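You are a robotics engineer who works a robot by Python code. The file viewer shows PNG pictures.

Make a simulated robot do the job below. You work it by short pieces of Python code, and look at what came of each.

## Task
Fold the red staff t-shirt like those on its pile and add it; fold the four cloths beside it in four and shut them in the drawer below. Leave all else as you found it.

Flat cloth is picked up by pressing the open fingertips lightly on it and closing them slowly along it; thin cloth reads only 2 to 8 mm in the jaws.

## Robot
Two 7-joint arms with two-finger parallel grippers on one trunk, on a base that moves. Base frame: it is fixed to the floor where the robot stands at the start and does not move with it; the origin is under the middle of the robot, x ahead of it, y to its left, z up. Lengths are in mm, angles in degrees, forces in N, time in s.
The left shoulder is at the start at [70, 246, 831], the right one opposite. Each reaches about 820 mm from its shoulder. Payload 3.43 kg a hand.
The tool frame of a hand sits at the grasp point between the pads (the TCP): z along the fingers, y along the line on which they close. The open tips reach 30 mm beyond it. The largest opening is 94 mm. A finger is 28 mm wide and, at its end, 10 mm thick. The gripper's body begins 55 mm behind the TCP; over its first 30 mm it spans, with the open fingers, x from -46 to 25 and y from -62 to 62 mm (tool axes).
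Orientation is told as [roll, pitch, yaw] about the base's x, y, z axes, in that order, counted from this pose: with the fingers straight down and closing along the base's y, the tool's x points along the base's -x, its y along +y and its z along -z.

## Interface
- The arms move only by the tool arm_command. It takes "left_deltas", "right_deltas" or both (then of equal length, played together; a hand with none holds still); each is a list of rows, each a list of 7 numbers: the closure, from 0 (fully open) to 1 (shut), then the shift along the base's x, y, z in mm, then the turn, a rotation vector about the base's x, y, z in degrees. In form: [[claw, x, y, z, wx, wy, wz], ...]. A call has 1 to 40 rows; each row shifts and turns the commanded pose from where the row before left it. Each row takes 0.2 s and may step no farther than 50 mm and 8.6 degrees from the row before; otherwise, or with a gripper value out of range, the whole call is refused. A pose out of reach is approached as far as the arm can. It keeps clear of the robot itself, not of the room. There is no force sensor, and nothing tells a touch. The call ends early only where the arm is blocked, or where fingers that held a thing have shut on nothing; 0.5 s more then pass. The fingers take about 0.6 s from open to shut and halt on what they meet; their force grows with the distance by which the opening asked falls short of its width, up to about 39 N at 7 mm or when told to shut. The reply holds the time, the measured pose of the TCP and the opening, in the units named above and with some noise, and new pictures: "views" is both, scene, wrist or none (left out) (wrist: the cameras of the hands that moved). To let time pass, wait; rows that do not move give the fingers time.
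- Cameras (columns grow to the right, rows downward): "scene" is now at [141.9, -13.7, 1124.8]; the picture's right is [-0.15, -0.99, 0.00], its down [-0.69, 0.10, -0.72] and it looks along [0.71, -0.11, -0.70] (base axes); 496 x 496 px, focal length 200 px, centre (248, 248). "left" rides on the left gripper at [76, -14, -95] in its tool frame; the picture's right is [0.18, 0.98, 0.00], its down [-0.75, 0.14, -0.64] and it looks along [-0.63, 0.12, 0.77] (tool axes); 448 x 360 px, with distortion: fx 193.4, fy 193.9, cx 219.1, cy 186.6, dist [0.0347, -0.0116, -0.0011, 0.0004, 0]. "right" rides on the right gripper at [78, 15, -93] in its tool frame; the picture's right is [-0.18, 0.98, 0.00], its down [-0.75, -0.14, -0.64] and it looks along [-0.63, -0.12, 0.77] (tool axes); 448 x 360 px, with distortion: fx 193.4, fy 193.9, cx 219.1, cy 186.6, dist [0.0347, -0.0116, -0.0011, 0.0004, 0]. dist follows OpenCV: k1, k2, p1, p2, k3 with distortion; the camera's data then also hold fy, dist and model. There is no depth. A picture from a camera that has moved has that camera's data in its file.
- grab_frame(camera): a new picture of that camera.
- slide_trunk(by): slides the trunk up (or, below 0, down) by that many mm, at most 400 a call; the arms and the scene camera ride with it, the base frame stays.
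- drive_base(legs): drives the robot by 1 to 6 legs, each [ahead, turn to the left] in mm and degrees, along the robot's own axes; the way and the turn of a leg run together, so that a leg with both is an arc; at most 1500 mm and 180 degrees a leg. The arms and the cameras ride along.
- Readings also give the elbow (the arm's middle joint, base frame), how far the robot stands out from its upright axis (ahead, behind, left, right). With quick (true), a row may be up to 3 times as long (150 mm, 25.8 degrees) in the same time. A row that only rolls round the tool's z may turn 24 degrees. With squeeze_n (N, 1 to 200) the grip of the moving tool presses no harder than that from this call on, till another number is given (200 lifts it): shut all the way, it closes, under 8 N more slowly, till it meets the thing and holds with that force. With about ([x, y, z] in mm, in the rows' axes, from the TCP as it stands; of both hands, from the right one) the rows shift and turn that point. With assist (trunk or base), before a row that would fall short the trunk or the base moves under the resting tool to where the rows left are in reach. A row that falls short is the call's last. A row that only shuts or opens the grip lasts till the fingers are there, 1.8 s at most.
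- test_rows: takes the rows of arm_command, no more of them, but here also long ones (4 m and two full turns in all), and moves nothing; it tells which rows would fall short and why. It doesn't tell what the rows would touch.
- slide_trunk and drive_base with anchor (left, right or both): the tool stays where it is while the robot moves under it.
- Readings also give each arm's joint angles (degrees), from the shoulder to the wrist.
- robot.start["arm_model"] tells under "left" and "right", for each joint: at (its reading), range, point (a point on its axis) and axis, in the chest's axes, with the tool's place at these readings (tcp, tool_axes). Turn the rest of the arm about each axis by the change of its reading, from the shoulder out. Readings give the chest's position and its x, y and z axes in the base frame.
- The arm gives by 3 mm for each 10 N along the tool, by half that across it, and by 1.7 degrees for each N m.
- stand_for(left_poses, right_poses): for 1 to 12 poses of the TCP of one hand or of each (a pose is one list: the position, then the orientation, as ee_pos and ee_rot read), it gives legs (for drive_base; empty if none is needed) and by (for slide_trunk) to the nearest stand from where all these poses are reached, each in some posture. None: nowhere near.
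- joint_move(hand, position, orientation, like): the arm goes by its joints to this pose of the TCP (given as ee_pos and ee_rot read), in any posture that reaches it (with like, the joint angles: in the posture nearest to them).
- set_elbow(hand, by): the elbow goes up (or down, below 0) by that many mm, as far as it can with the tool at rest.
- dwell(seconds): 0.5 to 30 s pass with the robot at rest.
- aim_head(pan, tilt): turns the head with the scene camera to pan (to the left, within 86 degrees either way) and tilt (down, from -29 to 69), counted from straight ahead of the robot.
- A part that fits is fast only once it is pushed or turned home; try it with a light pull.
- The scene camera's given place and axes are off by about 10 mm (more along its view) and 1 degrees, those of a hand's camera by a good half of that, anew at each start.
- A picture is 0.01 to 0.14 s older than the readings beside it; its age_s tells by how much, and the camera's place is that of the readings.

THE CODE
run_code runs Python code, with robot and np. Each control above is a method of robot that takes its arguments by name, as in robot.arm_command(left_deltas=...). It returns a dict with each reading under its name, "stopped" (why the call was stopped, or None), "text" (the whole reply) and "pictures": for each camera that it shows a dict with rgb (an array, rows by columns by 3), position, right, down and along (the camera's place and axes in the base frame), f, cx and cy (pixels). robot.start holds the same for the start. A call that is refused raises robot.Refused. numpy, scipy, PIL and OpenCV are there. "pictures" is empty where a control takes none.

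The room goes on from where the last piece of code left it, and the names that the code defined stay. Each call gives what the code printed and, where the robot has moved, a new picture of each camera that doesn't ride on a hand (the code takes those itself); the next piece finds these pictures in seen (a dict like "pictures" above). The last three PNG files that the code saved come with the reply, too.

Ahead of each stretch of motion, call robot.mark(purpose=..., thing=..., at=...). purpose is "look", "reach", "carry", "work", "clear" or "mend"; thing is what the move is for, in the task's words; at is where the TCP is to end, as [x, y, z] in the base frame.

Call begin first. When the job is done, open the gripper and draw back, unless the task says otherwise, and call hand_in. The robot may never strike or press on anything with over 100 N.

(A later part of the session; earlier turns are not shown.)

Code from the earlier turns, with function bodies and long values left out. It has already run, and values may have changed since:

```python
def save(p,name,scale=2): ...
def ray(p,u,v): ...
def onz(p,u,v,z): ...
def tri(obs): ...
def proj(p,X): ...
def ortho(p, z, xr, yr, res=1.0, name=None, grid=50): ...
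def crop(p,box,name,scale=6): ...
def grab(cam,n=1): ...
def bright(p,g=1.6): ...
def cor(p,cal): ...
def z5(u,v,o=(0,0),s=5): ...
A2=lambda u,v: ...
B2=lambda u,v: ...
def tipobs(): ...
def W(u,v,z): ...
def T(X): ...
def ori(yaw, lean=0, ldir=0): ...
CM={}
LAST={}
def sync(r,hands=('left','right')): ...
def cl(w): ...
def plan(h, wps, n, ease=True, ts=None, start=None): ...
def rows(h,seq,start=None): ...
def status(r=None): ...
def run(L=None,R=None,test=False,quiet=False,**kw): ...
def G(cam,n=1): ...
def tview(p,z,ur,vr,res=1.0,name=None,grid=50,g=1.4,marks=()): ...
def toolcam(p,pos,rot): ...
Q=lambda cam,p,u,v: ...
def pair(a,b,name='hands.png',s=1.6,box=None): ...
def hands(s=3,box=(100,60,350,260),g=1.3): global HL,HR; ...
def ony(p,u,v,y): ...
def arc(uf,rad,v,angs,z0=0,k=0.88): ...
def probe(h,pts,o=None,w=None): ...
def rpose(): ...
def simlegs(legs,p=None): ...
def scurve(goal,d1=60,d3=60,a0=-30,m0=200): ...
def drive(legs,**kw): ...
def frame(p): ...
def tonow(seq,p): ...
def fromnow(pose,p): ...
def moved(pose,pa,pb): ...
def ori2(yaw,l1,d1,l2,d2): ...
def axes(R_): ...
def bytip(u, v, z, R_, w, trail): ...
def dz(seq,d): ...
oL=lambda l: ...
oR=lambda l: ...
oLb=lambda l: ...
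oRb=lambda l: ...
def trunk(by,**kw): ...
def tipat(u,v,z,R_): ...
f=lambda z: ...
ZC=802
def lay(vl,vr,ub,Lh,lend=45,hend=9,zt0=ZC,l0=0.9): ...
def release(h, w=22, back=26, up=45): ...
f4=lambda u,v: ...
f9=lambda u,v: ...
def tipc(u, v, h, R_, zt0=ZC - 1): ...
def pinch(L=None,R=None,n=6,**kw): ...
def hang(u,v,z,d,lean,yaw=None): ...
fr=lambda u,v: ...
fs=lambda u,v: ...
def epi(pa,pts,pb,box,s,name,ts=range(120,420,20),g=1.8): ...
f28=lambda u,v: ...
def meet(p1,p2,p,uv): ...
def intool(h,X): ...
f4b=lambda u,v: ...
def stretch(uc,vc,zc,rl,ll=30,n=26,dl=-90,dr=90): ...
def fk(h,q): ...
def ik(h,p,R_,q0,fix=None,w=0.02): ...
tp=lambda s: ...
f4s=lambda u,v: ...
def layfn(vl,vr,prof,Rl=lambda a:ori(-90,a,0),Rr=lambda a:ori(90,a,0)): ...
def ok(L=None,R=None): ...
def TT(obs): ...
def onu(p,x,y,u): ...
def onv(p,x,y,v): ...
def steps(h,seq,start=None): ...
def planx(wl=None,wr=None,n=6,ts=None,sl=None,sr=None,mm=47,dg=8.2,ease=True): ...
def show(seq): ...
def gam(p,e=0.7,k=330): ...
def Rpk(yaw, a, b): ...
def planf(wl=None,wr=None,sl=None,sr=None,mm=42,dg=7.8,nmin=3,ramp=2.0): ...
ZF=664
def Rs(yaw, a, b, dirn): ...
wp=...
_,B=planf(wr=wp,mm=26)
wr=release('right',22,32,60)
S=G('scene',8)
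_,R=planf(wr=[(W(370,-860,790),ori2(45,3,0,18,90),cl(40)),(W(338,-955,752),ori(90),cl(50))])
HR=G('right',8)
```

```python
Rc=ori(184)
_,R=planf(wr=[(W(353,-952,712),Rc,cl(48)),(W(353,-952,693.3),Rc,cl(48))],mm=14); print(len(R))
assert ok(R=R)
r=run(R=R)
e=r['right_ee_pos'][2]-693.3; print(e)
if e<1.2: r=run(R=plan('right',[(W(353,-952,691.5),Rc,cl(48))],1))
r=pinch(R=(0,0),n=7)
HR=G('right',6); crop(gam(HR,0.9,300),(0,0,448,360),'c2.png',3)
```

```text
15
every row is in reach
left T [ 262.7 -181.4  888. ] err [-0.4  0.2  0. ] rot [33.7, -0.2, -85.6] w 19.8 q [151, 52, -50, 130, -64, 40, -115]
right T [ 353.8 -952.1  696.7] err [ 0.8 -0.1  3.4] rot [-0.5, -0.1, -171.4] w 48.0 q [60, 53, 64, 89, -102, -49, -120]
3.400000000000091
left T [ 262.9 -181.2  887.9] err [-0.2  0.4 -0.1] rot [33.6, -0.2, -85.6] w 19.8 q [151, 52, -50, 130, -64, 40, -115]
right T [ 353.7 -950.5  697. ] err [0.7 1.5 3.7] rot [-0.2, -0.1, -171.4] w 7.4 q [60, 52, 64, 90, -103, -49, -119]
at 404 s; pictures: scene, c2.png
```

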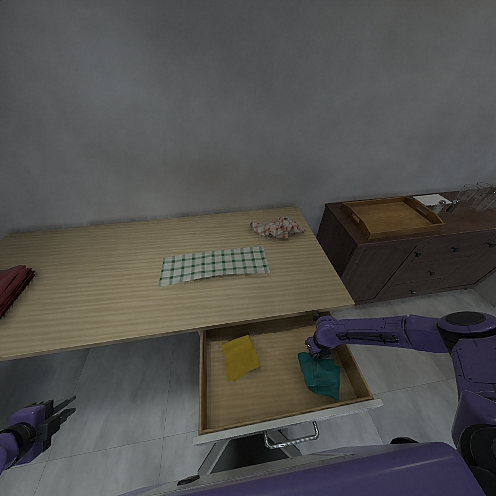

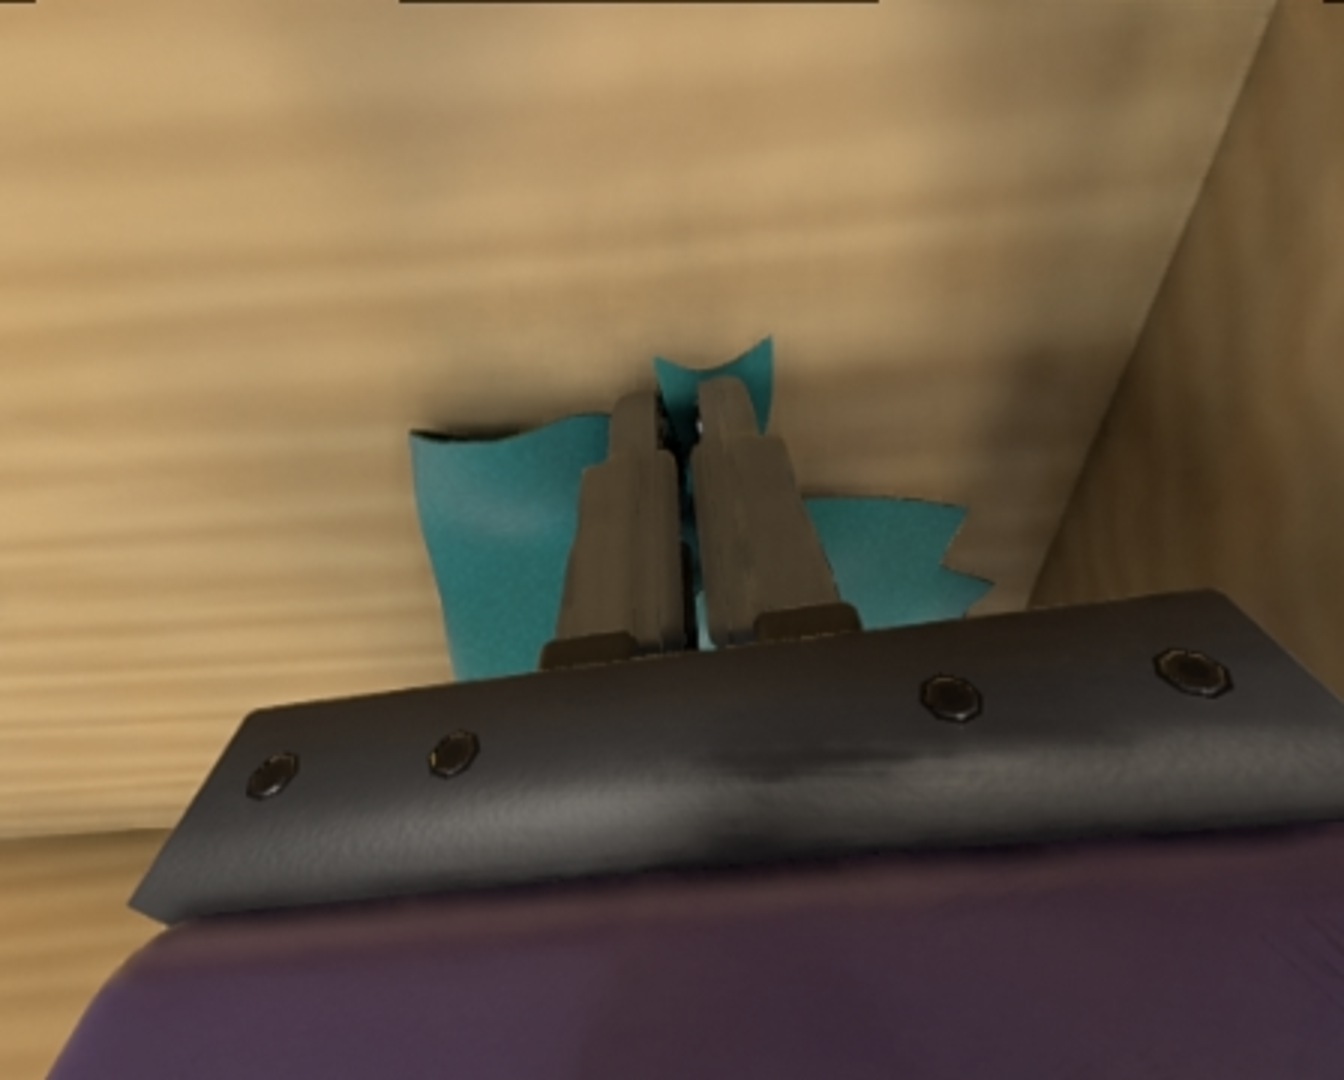

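```python
_,R=planf(wr=[(W(350,-930,770),ori(168),1.0),(W(350,-880,900),ori(132),1.0)],mm=26); print(len(R))
assert ok(R=R)
r=run(R=R)
HR=G('right',2); crop(gam(HR,0.9,300),(0,0,448,360),'c2.png',3)
S=G('scene',4); crop(gam(S),(260,290,380,410),'c1.png',9)
```

```text
11
every row is in reach
left T [ 263.6 -181.9  888. ] err [ 0.6 -0.3  0. ] rot [33.6, -0.2, -85.6] w 19.8 q [151, 52, -50, 130, -64, 40, -115]
right T [ 350.2 -880.4  899.4] err [ 0.2 -0.4 -0.6] rot [0.1, 0.2, 136.5] w 2.6 q [80, 64, 71, 124, -86, -83, -45]
at 408 s; pictures: scene, c2.png, c1.png
```

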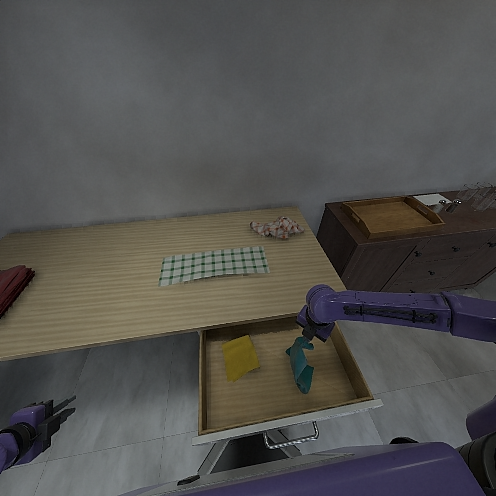

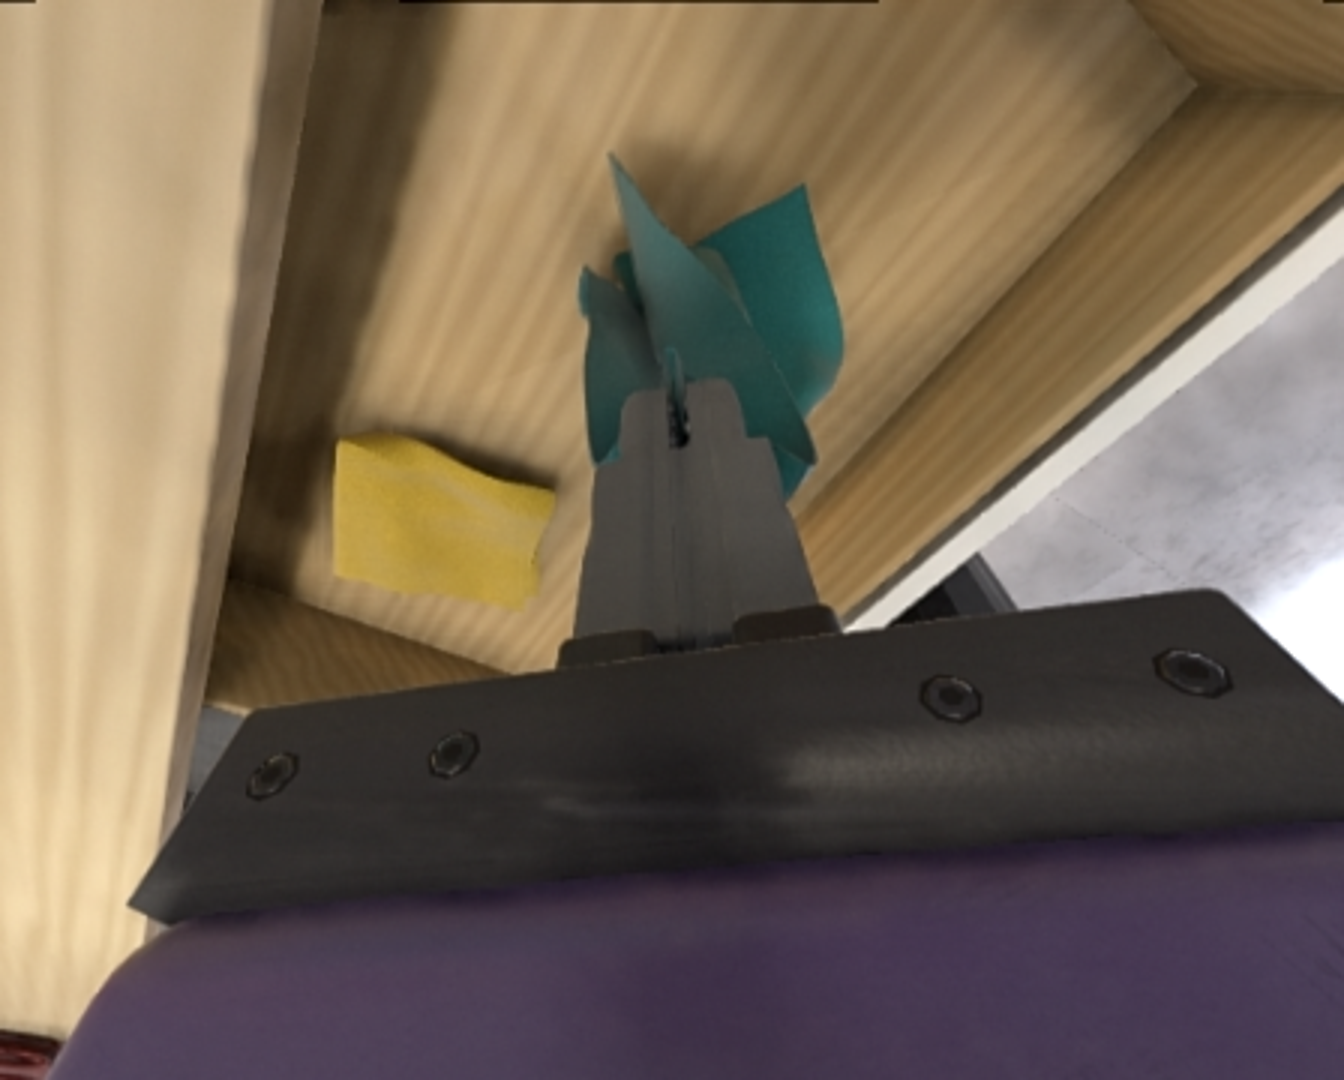

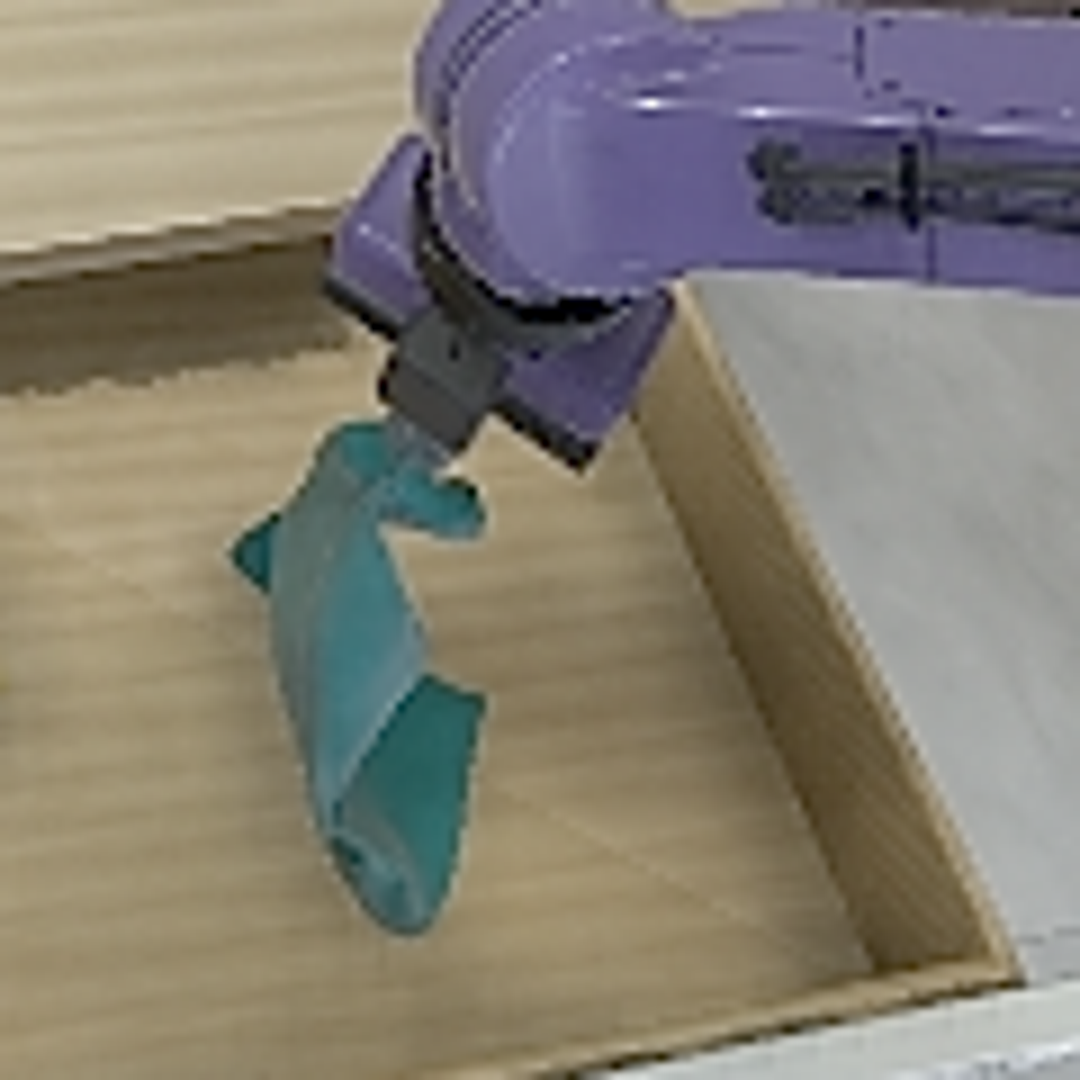

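```python
_,R=planf(wr=[(W(385,-830,1050),ori(108),1.0),(W(440,-780,1205),ori(90,10,0),1.0)],mm=38); print(len(R))
assert ok(R=R)
r=run(R=R)
HR=G('right',1); crop(gam(HR,0.9,300),(0,0,448,360),'c2.png',3)
S=G('scene',1); crop(gam(S),(220,220,380,380),'c1.png',7)
HL=G('left',1); crop(gam(HL,0.9,300),(0,0,448,360),'c3.png',2)
```

```text
11
every row is in reach
left T [ 263.5 -182.   888.2] err [ 0.5 -0.4  0.2] rot [33.6, -0.2, -85.6] w 19.8 q [151, 52, -50, 130, -64, 40, -115]
right T [ 440.1 -780.5 1204.8] err [ 0.1 -0.5 -0.2] rot [-9.8, 0.1, 94.5] w 2.6 q [119, 43, 82, 110, -40, -109, 10]
at 412 s; pictures: scene, c2.png, c1.png, c3.png
```

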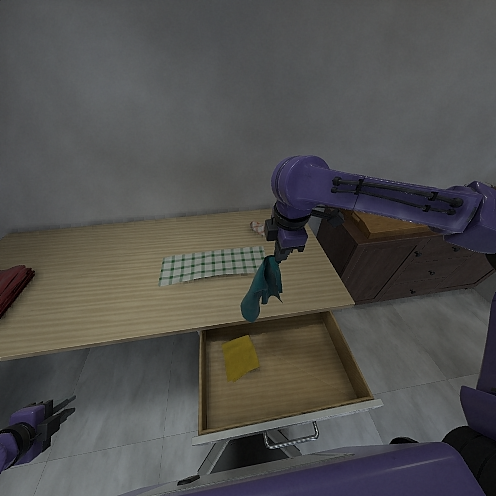

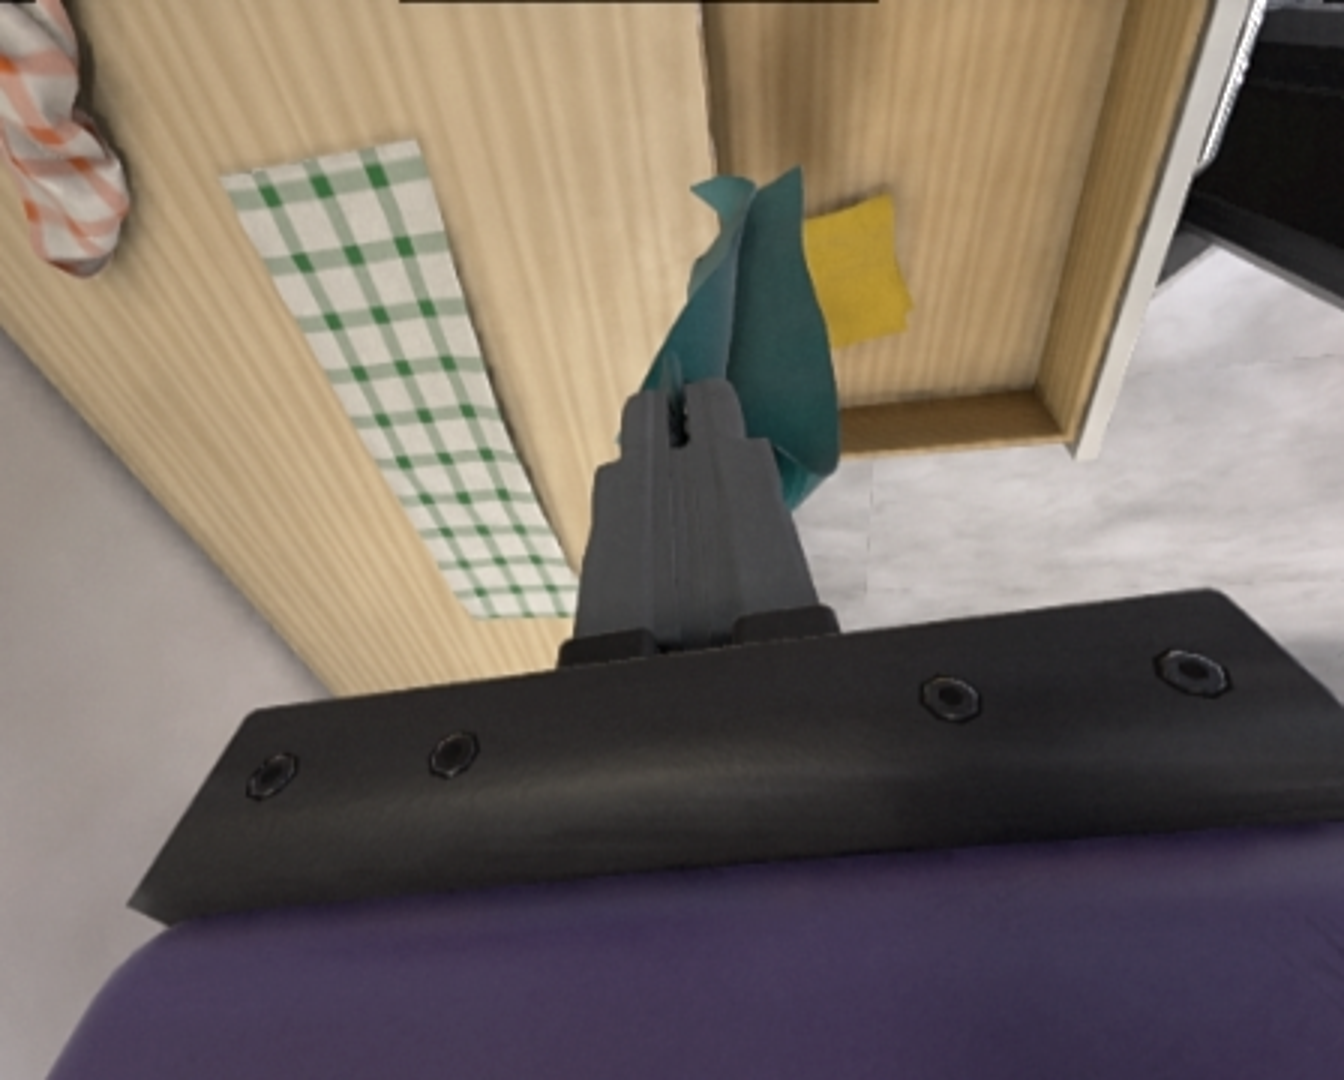

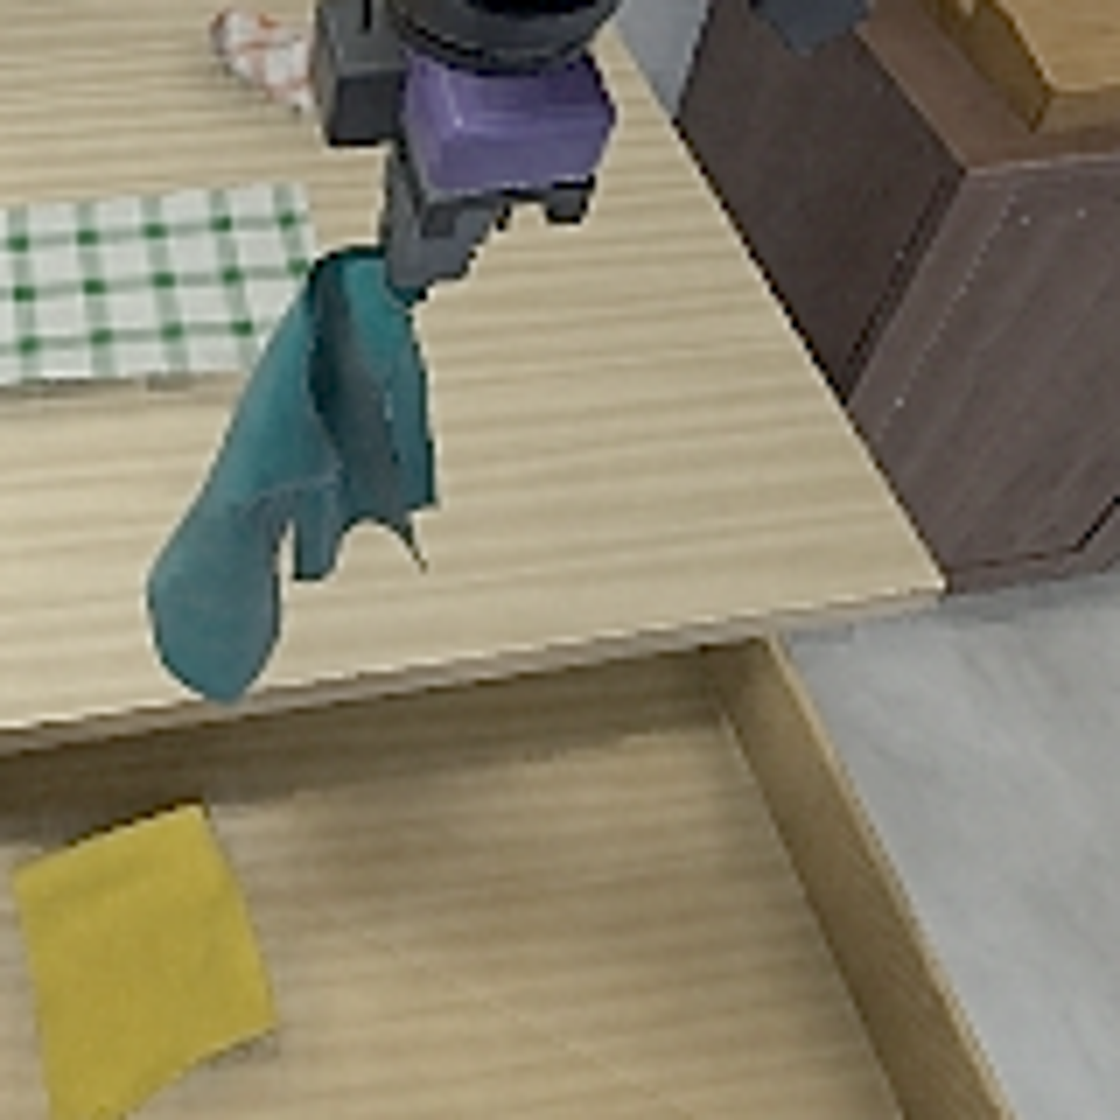

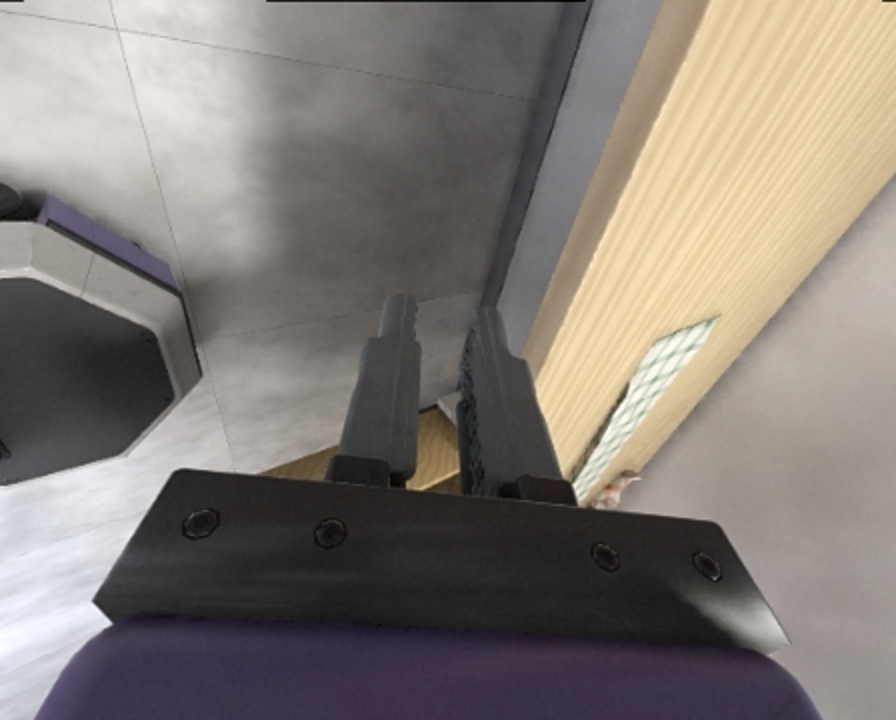

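```python
HR=G('right',6); crop(gam(HR,0.6,340),(190,40,300,185),'c2.png',8)
S=G('scene',6); crop(gam(S,0.6,380),(232,245,300,330),'c1.png',13)
import inspect; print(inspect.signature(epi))
```

```text
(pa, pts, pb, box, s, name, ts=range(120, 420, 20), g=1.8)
at 413 s; pictures: c2.png, c1.png
```

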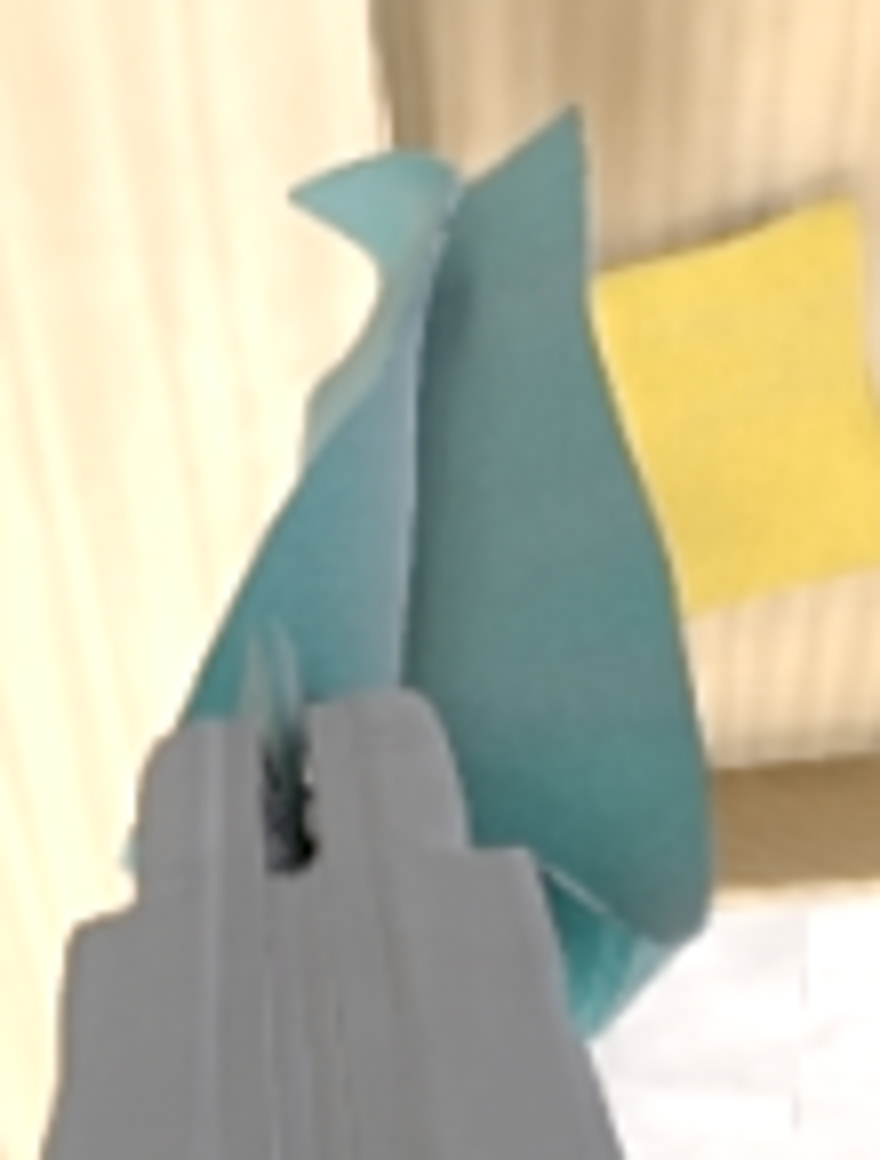

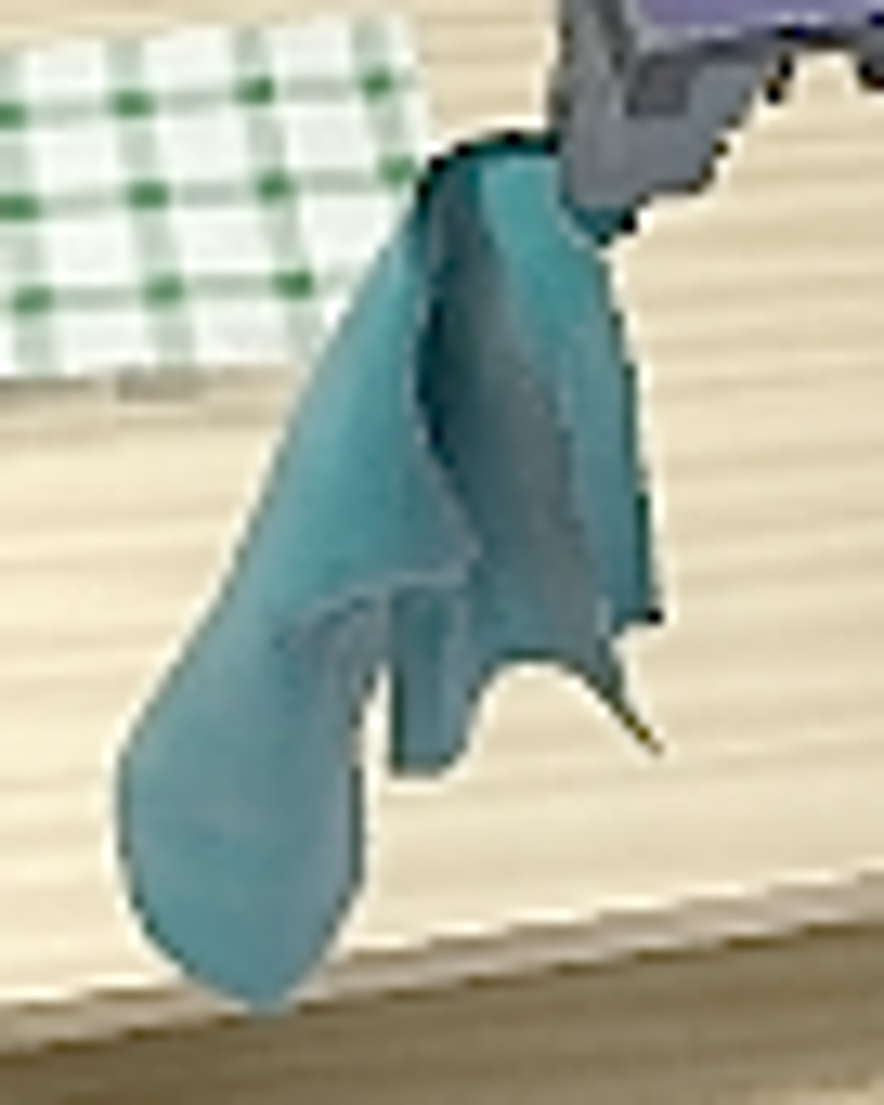

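```python
hp={'h1':(190+578/8,40+100/8),'h2':(190+288/8,40+196/8),'h3':(190+700/8,40+930/8),'h4':(190+595/8,40+1040/8),'h5':(190+122/8,40+862/8),'h6':(190+460/8,40+180/8)}
sp={'s1':(232+660/13,245+755/13),'s2':(232+660/13,245+618/13),'s3':(232+475/13,245+570/13),'s4':(232+395/13,245+772/13),'s5':(232+265/13,245+1012/13),'s6':(232+115/13,245+800/13),'s7':(232+540/13,245+660/13)}
for a,x in hp.items():
    for b,y in sp.items():
        X,e=TT([(HR,)+x,(S,)+y])
        if max(e[0])<6: print(a,b,X,e[0], round(np.linalg.norm(X-[445,-780,1175])))
```

```text
h1 s1 [ 421.8 -804.5  982.3] [0.8, 0.8] 196
h2 s7 [ 478.5 -792.6  937.6] [0.5, 0.5] 240
h3 s6 [ 404.1 -672.1 1028. ] [1.8, 1.8] 187
h6 s2 [ 438.2 -803.6 1018. ] [0.7, 0.7] 159
at 413 s; pictures: none, as the robot has not moved
```

```python
for b in ('s2','s3','s4','s5','s6'):
    print(b)
    for z in (1080,1040,1000,960,920,880,850):
        X=onz(S,*sp[b],z); px=proj(HR,X)
        print('  ',np.round(T(X)),round(np.linalg.norm(T(X)-[445,-780,1175])),np.round((np.array(px[:2])-[190,40])*8))
```

```text
s2
Traceback (most recent call last):
  File "code151", line 5, in <module>
    print('  ',np.round(T(X)),round(np.linalg.norm(T(X)-[445,-780,1175])),np.round((np.array(px[:2])-[190,40])*8))
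                                                                                    ~~~~~~~~^^^^^^^^
ValueError: setting an array element with a sequence. The requested array has an inhomogeneous shape after 2 dimensions. The detected shape was (2, 1) + inhomogeneous part.
at 413 s; pictures: none, as the robot has not moved
```

```python
def P2(p,X):
    a=proj(p,X)
    if isinstance(a,tuple): a=a[0]
    return np.array(a).ravel()[:2]
for b in ('s2','s3','s4','s5','s6'):
    print(b)
    for z in (1080,1040,1000,960,920,880,850):
        X=onz(S,*sp[b],z); px=P2(HR,X)
        print('  ',np.round(T(X)),round(np.linalg.norm(T(X)-[445,-780,1175])),np.round((px-[190,40])*8))
```

```text
s2
   [ 400. -786. 1080.] 105 [757. 383.]
   [ 424. -798. 1040.] 138 [556. 237.]
   [ 449. -809. 1000.] 177 [400. 123.]
   [ 473. -821.  960.] 221 [274.  31.]
   [ 497. -833.  920.] 266 [172. -45.]
   [ 521. -844.  880.] 311 [  86. -109.]
   [ 540. -853.  850.] 346 [  30. -150.]
s3
   [ 418. -751. 1080.] 103 [617. 674.]
   [ 443. -759. 1040.] 137 [446. 534.]
   [ 469. -768. 1000.] 177 [311. 422.]
   [ 495. -777.  960.] 221 [203. 332.]
   [ 521. -785.  920.] 266 [113. 257.]
   [ 546. -794.  880.] 312 [ 38. 194.]
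   [ 566. -800.  850.] 347 [-11. 153.]
s4
   [ 374. -724. 1080.] 131 [932. 813.]
   [ 396. -731. 1040.] 152 [751. 671.]
   [ 418. -737. 1000.] 182 [609. 558.]
   [ 440. -744.  960.] 218 [494. 467.]
   [ 462. -750.  920.] 257 [400. 392.]
   [ 484. -756.  880.] 299 [320. 328.]
   [ 501. -761.  850.] 330 [268. 286.]
s5
   [ 330. -691. 1080.] 174 [1229.  986.]
   [ 348. -694. 1040.] 187 [1041.  842.]
   [ 366. -698. 1000.] 209 [893. 729.]
   [ 384. -701.  960.] 237 [775. 637.]
   [ 403. -705.  920.] 269 [677. 561.]
   [ 421. -708.  880.] 305 [595. 497.]
   [ 434. -711.  850.] 332 [541. 455.]
s6
   [ 377. -669. 1080.] 161 [ 880. 1112.]
   [ 399. -670. 1040.] 180 [724. 978.]
   [ 421. -672. 1000.] 207 [601. 870.]
   [ 444. -674.  960.] 240 [501. 783.]
   [ 466. -675.  920.] 276 [418. 710.]
   [ 488. -677.  880.] 315 [348. 649.]
   [ 505. -678.  850.] 346 [303. 609.]
at 413 s; pictures: none, as the robot has not moved
```

```python
wp=[tipat(u,v,z,ori(y,l,20))+(1.0,) for u,v,z,y,l in ((405,-900,1160,58,4),(400,-975,1125,38,0),(470,-912,1015,36,2),(555,-832,905,36,10),(620,-770,845,36,18),(668,-726,816,36,23))]
_,R=planf(wr=wp,mm=36); print(len(R)); show(R)
assert ok(R=R)
robot.mark(purpose='mend',thing='teal cloth',at=[float(x) for x in R[-1][0]])
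r=run(R=R)
HR=G('right',3); crop(gam(HR,0.9,300),(0,0,448,360),'c2.png',3)
S=G('scene',8); tview(gam(S),ZC+2,(350,850),(-1100,-550),0.5,'top.png',grid=50,g=1.0)
```

```text
22
[ 435 -790 1205] [ 426 -812 1204] [ 416 -841 1201] [ 408 -870 1196] [ 403 -898 1190] [ 401 -931 1182] [ 400 -965 1168] [ 401 -975 1150] [ 413 -965 1126] [ 431 -948 1098] [ 453 -927 1067] [ 473 -909 1039] [ 490 -892 1014] [ 508 -875  988] [ 527 -857  963] [ 546 -838  939] [ 565 -819  918] [ 586 -798  896] [ 607 -777  877] [ 630 -755  860] [ 648 -738  848] [ 657 -730  844]
every row is in reach
left T [ 263.3 -181.9  888. ] err [ 0.3 -0.3  0. ] rot [33.6, -0.2, -85.6] w 19.8 q [151, 52, -50, 130, -64, 40, -115]
right T [ 656.5 -731.1  843.2] err [-0.5 -1.1 -0.4] rot [-6.5, -21.9, 41.7] w 2.6 q [73, 6, 71, 38, -78, -50, 14]
at 418 s; pictures: scene, c2.png, top.png
```

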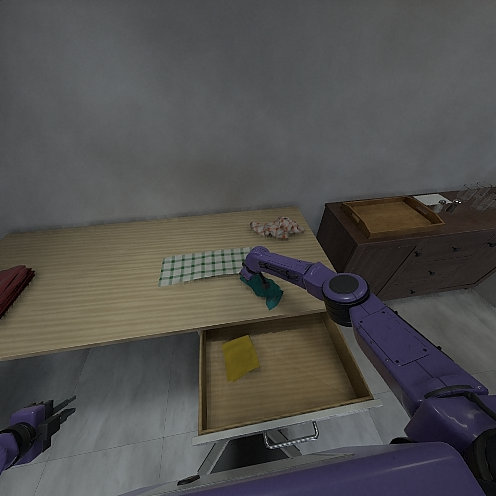

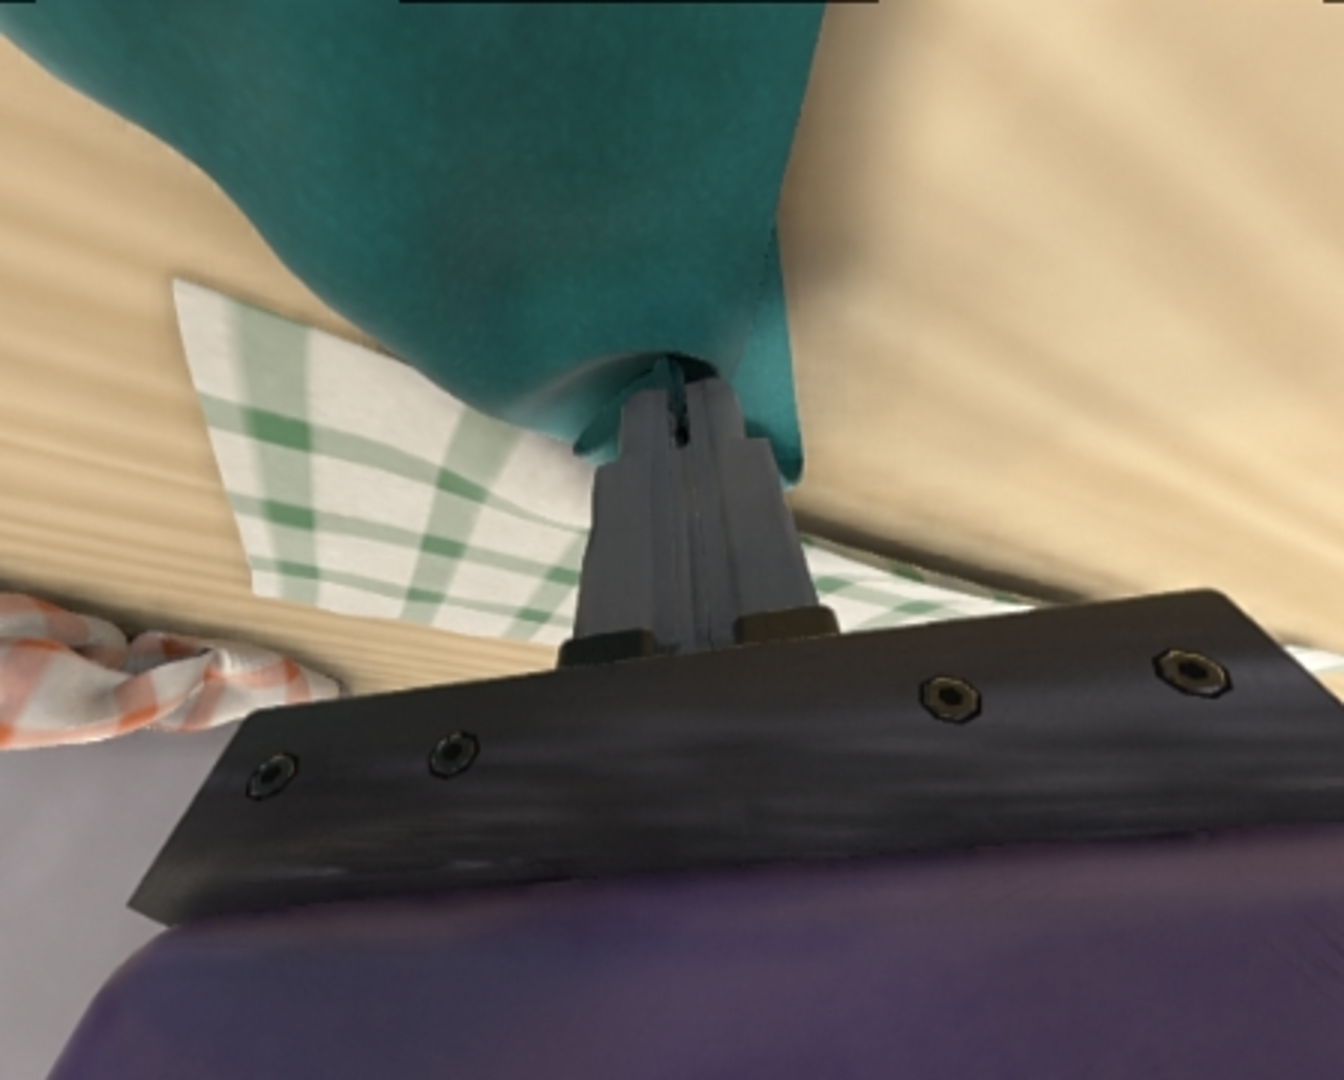

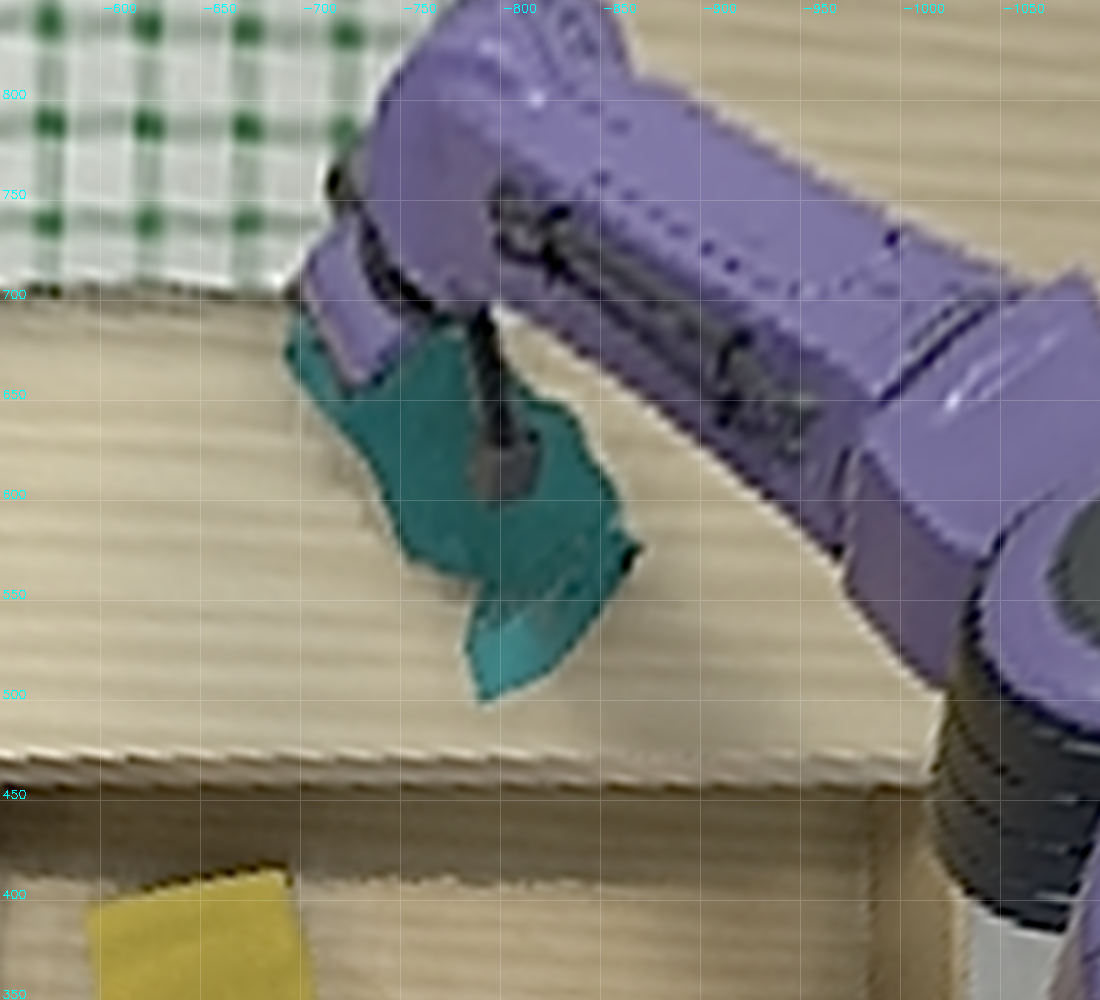

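```python
S=G('scene',16); 
def sharp(p,a=1.0,s=1.0):
    import cv2
    q=dict(p); f=p['rgb'].astype(np.float32); q['rgb']=np.clip(f+a*(f-cv2.GaussianBlur(f,(0,0),s)),0,255).astype(np.uint8); return q
crop(gam(S,0.55,420),(236,262,292,314),'c1.png',20)
HL=G('left',4); crop(gam(HL,0.9,300),(220,160,350,270),'c3.png',8)
crop(gam(G('right',8),0.6,380),(150,60,300,200),'c2.png',8)
```

```text
at 418 s; pictures: c1.png, c3.png, c2.png
```

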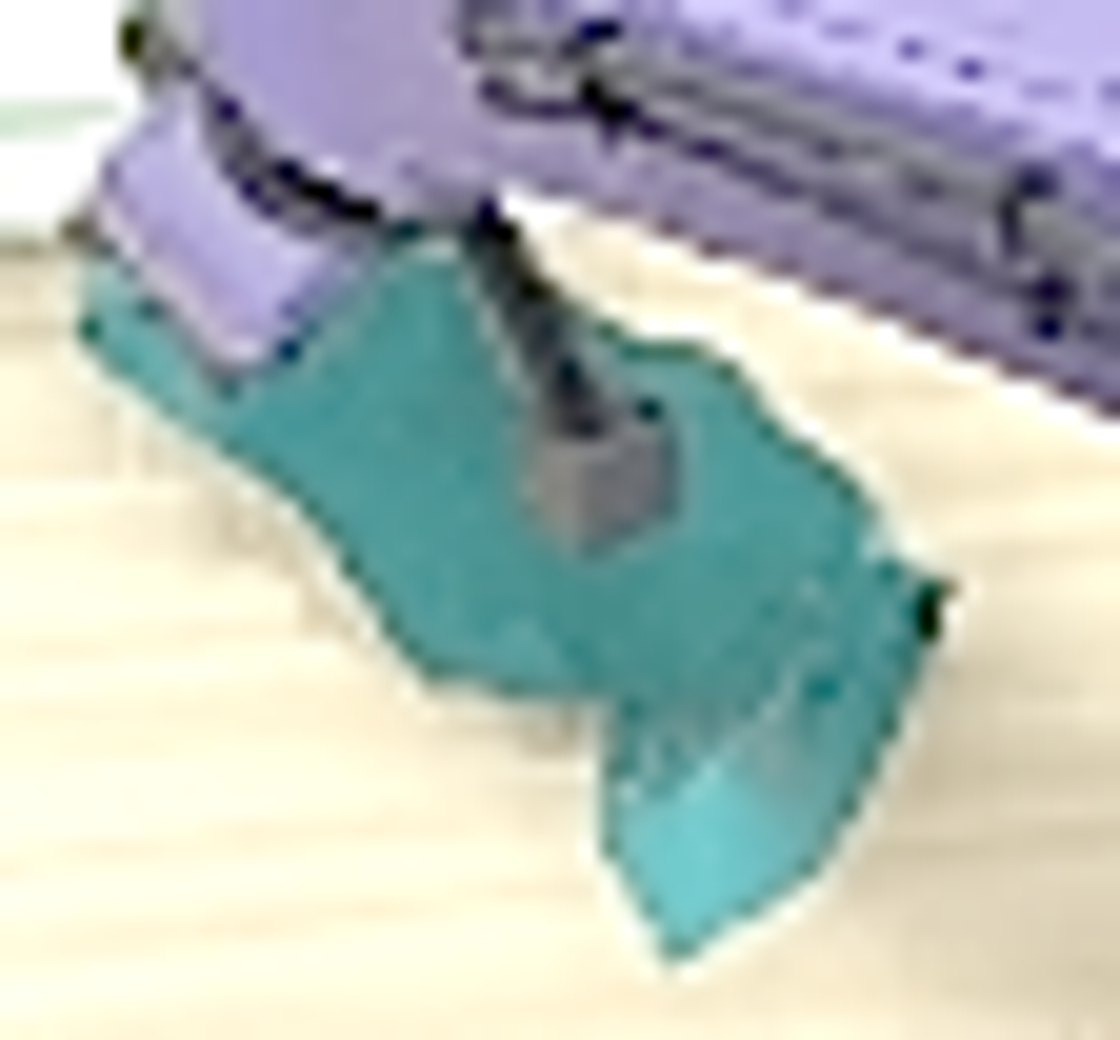

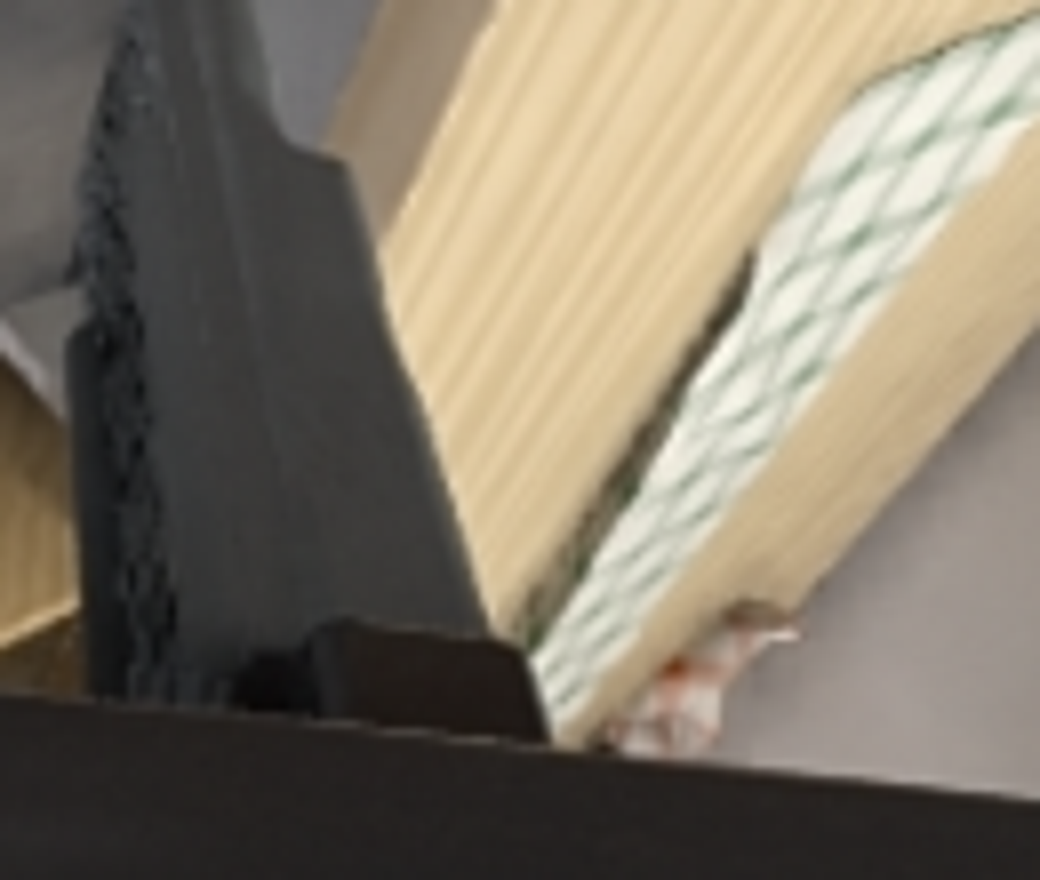

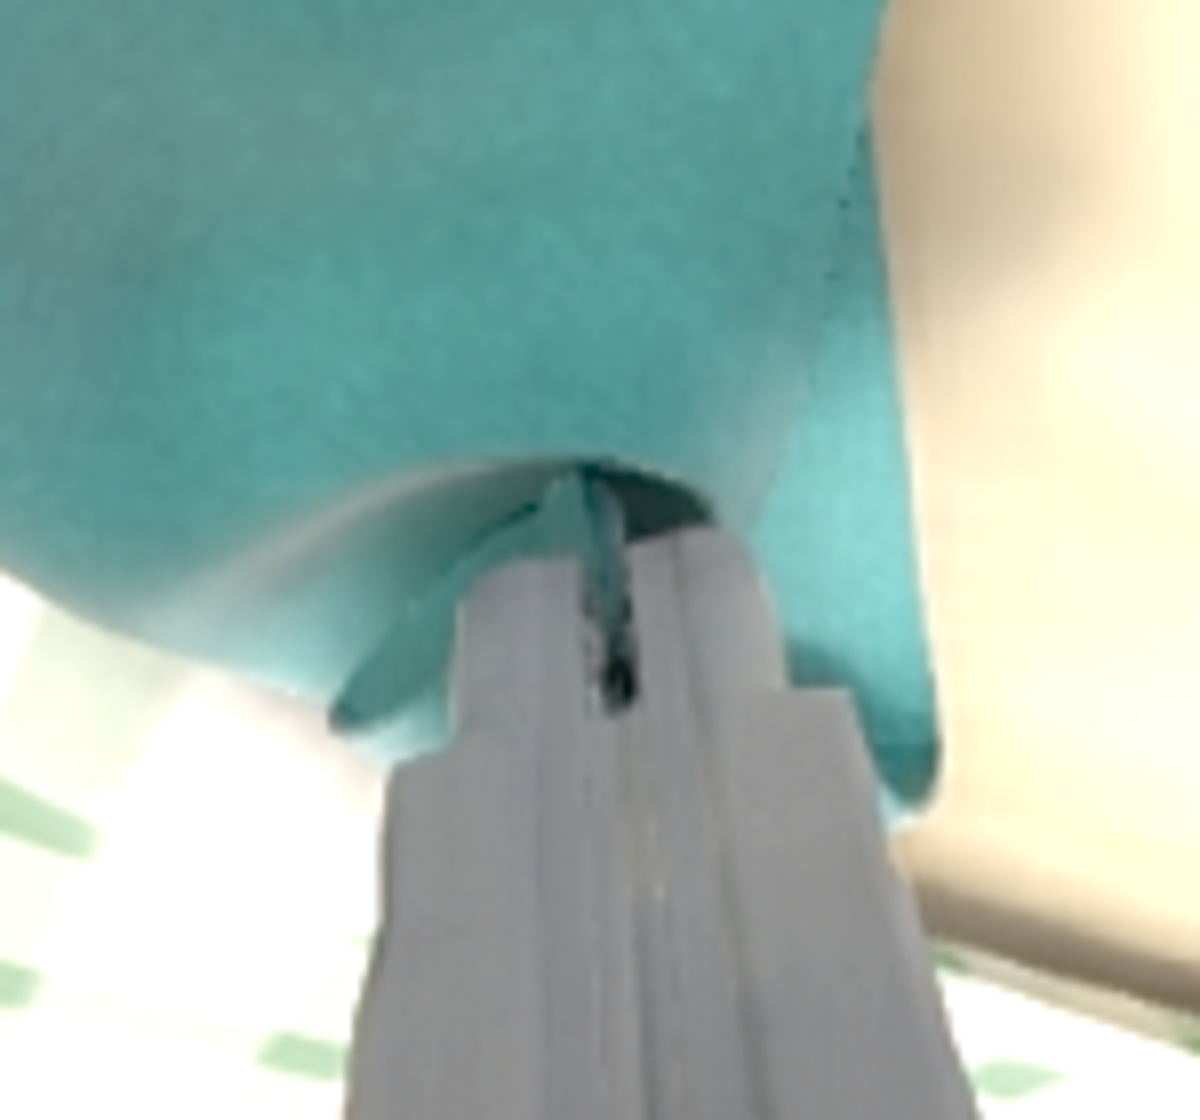

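```python
from scipy.spatial.transform import Rotation as Rot
def eul(R_): return [float(x) for x in R_.as_euler('xyz',degrees=True)]
print(eul(CM['left'][1]), LAST['left_ee_rot'])
am=robot.start['arm_model']
print([ (j['range']) for j in am['left']['joints']] if 'joints' in am['left'] else am['left'].keys())
q0=np.array([90,30,70,90,-70,-85,0.])
for y in (-90,90):
  for l in (50,75):
    for q in (q0,np.array([40,20,0,90,0,-30,0.])):
        print(y,l,ik('left',W(470,-500,970),ori(y,l,-90),q))
```

```text
[33.600000000000016, -0.2000000000000003, -85.6] [33.6, -0.2, -85.6]
dict_keys(['at', 'range', 'point', 'axis', 'slides', 'tcp', 'tool_axes'])
-90 50 (array([ 65.41128782,  59.63319011,  94.96655637,  98.16996264, -39.83811699, -58.60695386, -57.92544811]), np.float64(0.01911038786661494))
-90 50 (array([ 93.74109047,  56.12247921,  59.33443068,  98.16919674, -19.87951375, -47.43344861, -74.81819897]), np.float64(0.013270770507508422))
-90 75 (array([ 41.72199651,  55.66902053, 116.3622321 ,  88.28832078, -15.10638724, -66.97965678, -80.79001863]), np.float64(0.024819280377388894))
-90 75 (array([  73.14229844,   57.30208557,   74.1438667 ,   88.28647434,   11.06548223,  -60.8607382 , -100.24649898]), np.float64(0.018837935708877835))
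90 50 (array([ 97.80394975,  54.57663549,  53.91971045,  98.12659875, -15.28688865, -46.0222446 , 101.46311984]), np.float64(0.01685844241548999))
90 50 (array([118.96205632,  33.89718851,  19.51175126,  98.11990746,  35.28077655, -45.12735734,  65.63868622]), np.float64(0.014224002647039964))
90 75 (array([ 73.09290919,  57.28371782,  74.20233072,  88.24305232,  11.04436878, -60.88319014,  79.7702137 ]), np.float64(0.01084119989633554))
90 75 (array([ 96.65236673,  47.81953505,  39.72544194,  88.23685847,  40.67076746, -63.73592205,  62.25734618]), np.float64(0.014685366071134917))
at 418 s; pictures: none, as the robot has not moved
```

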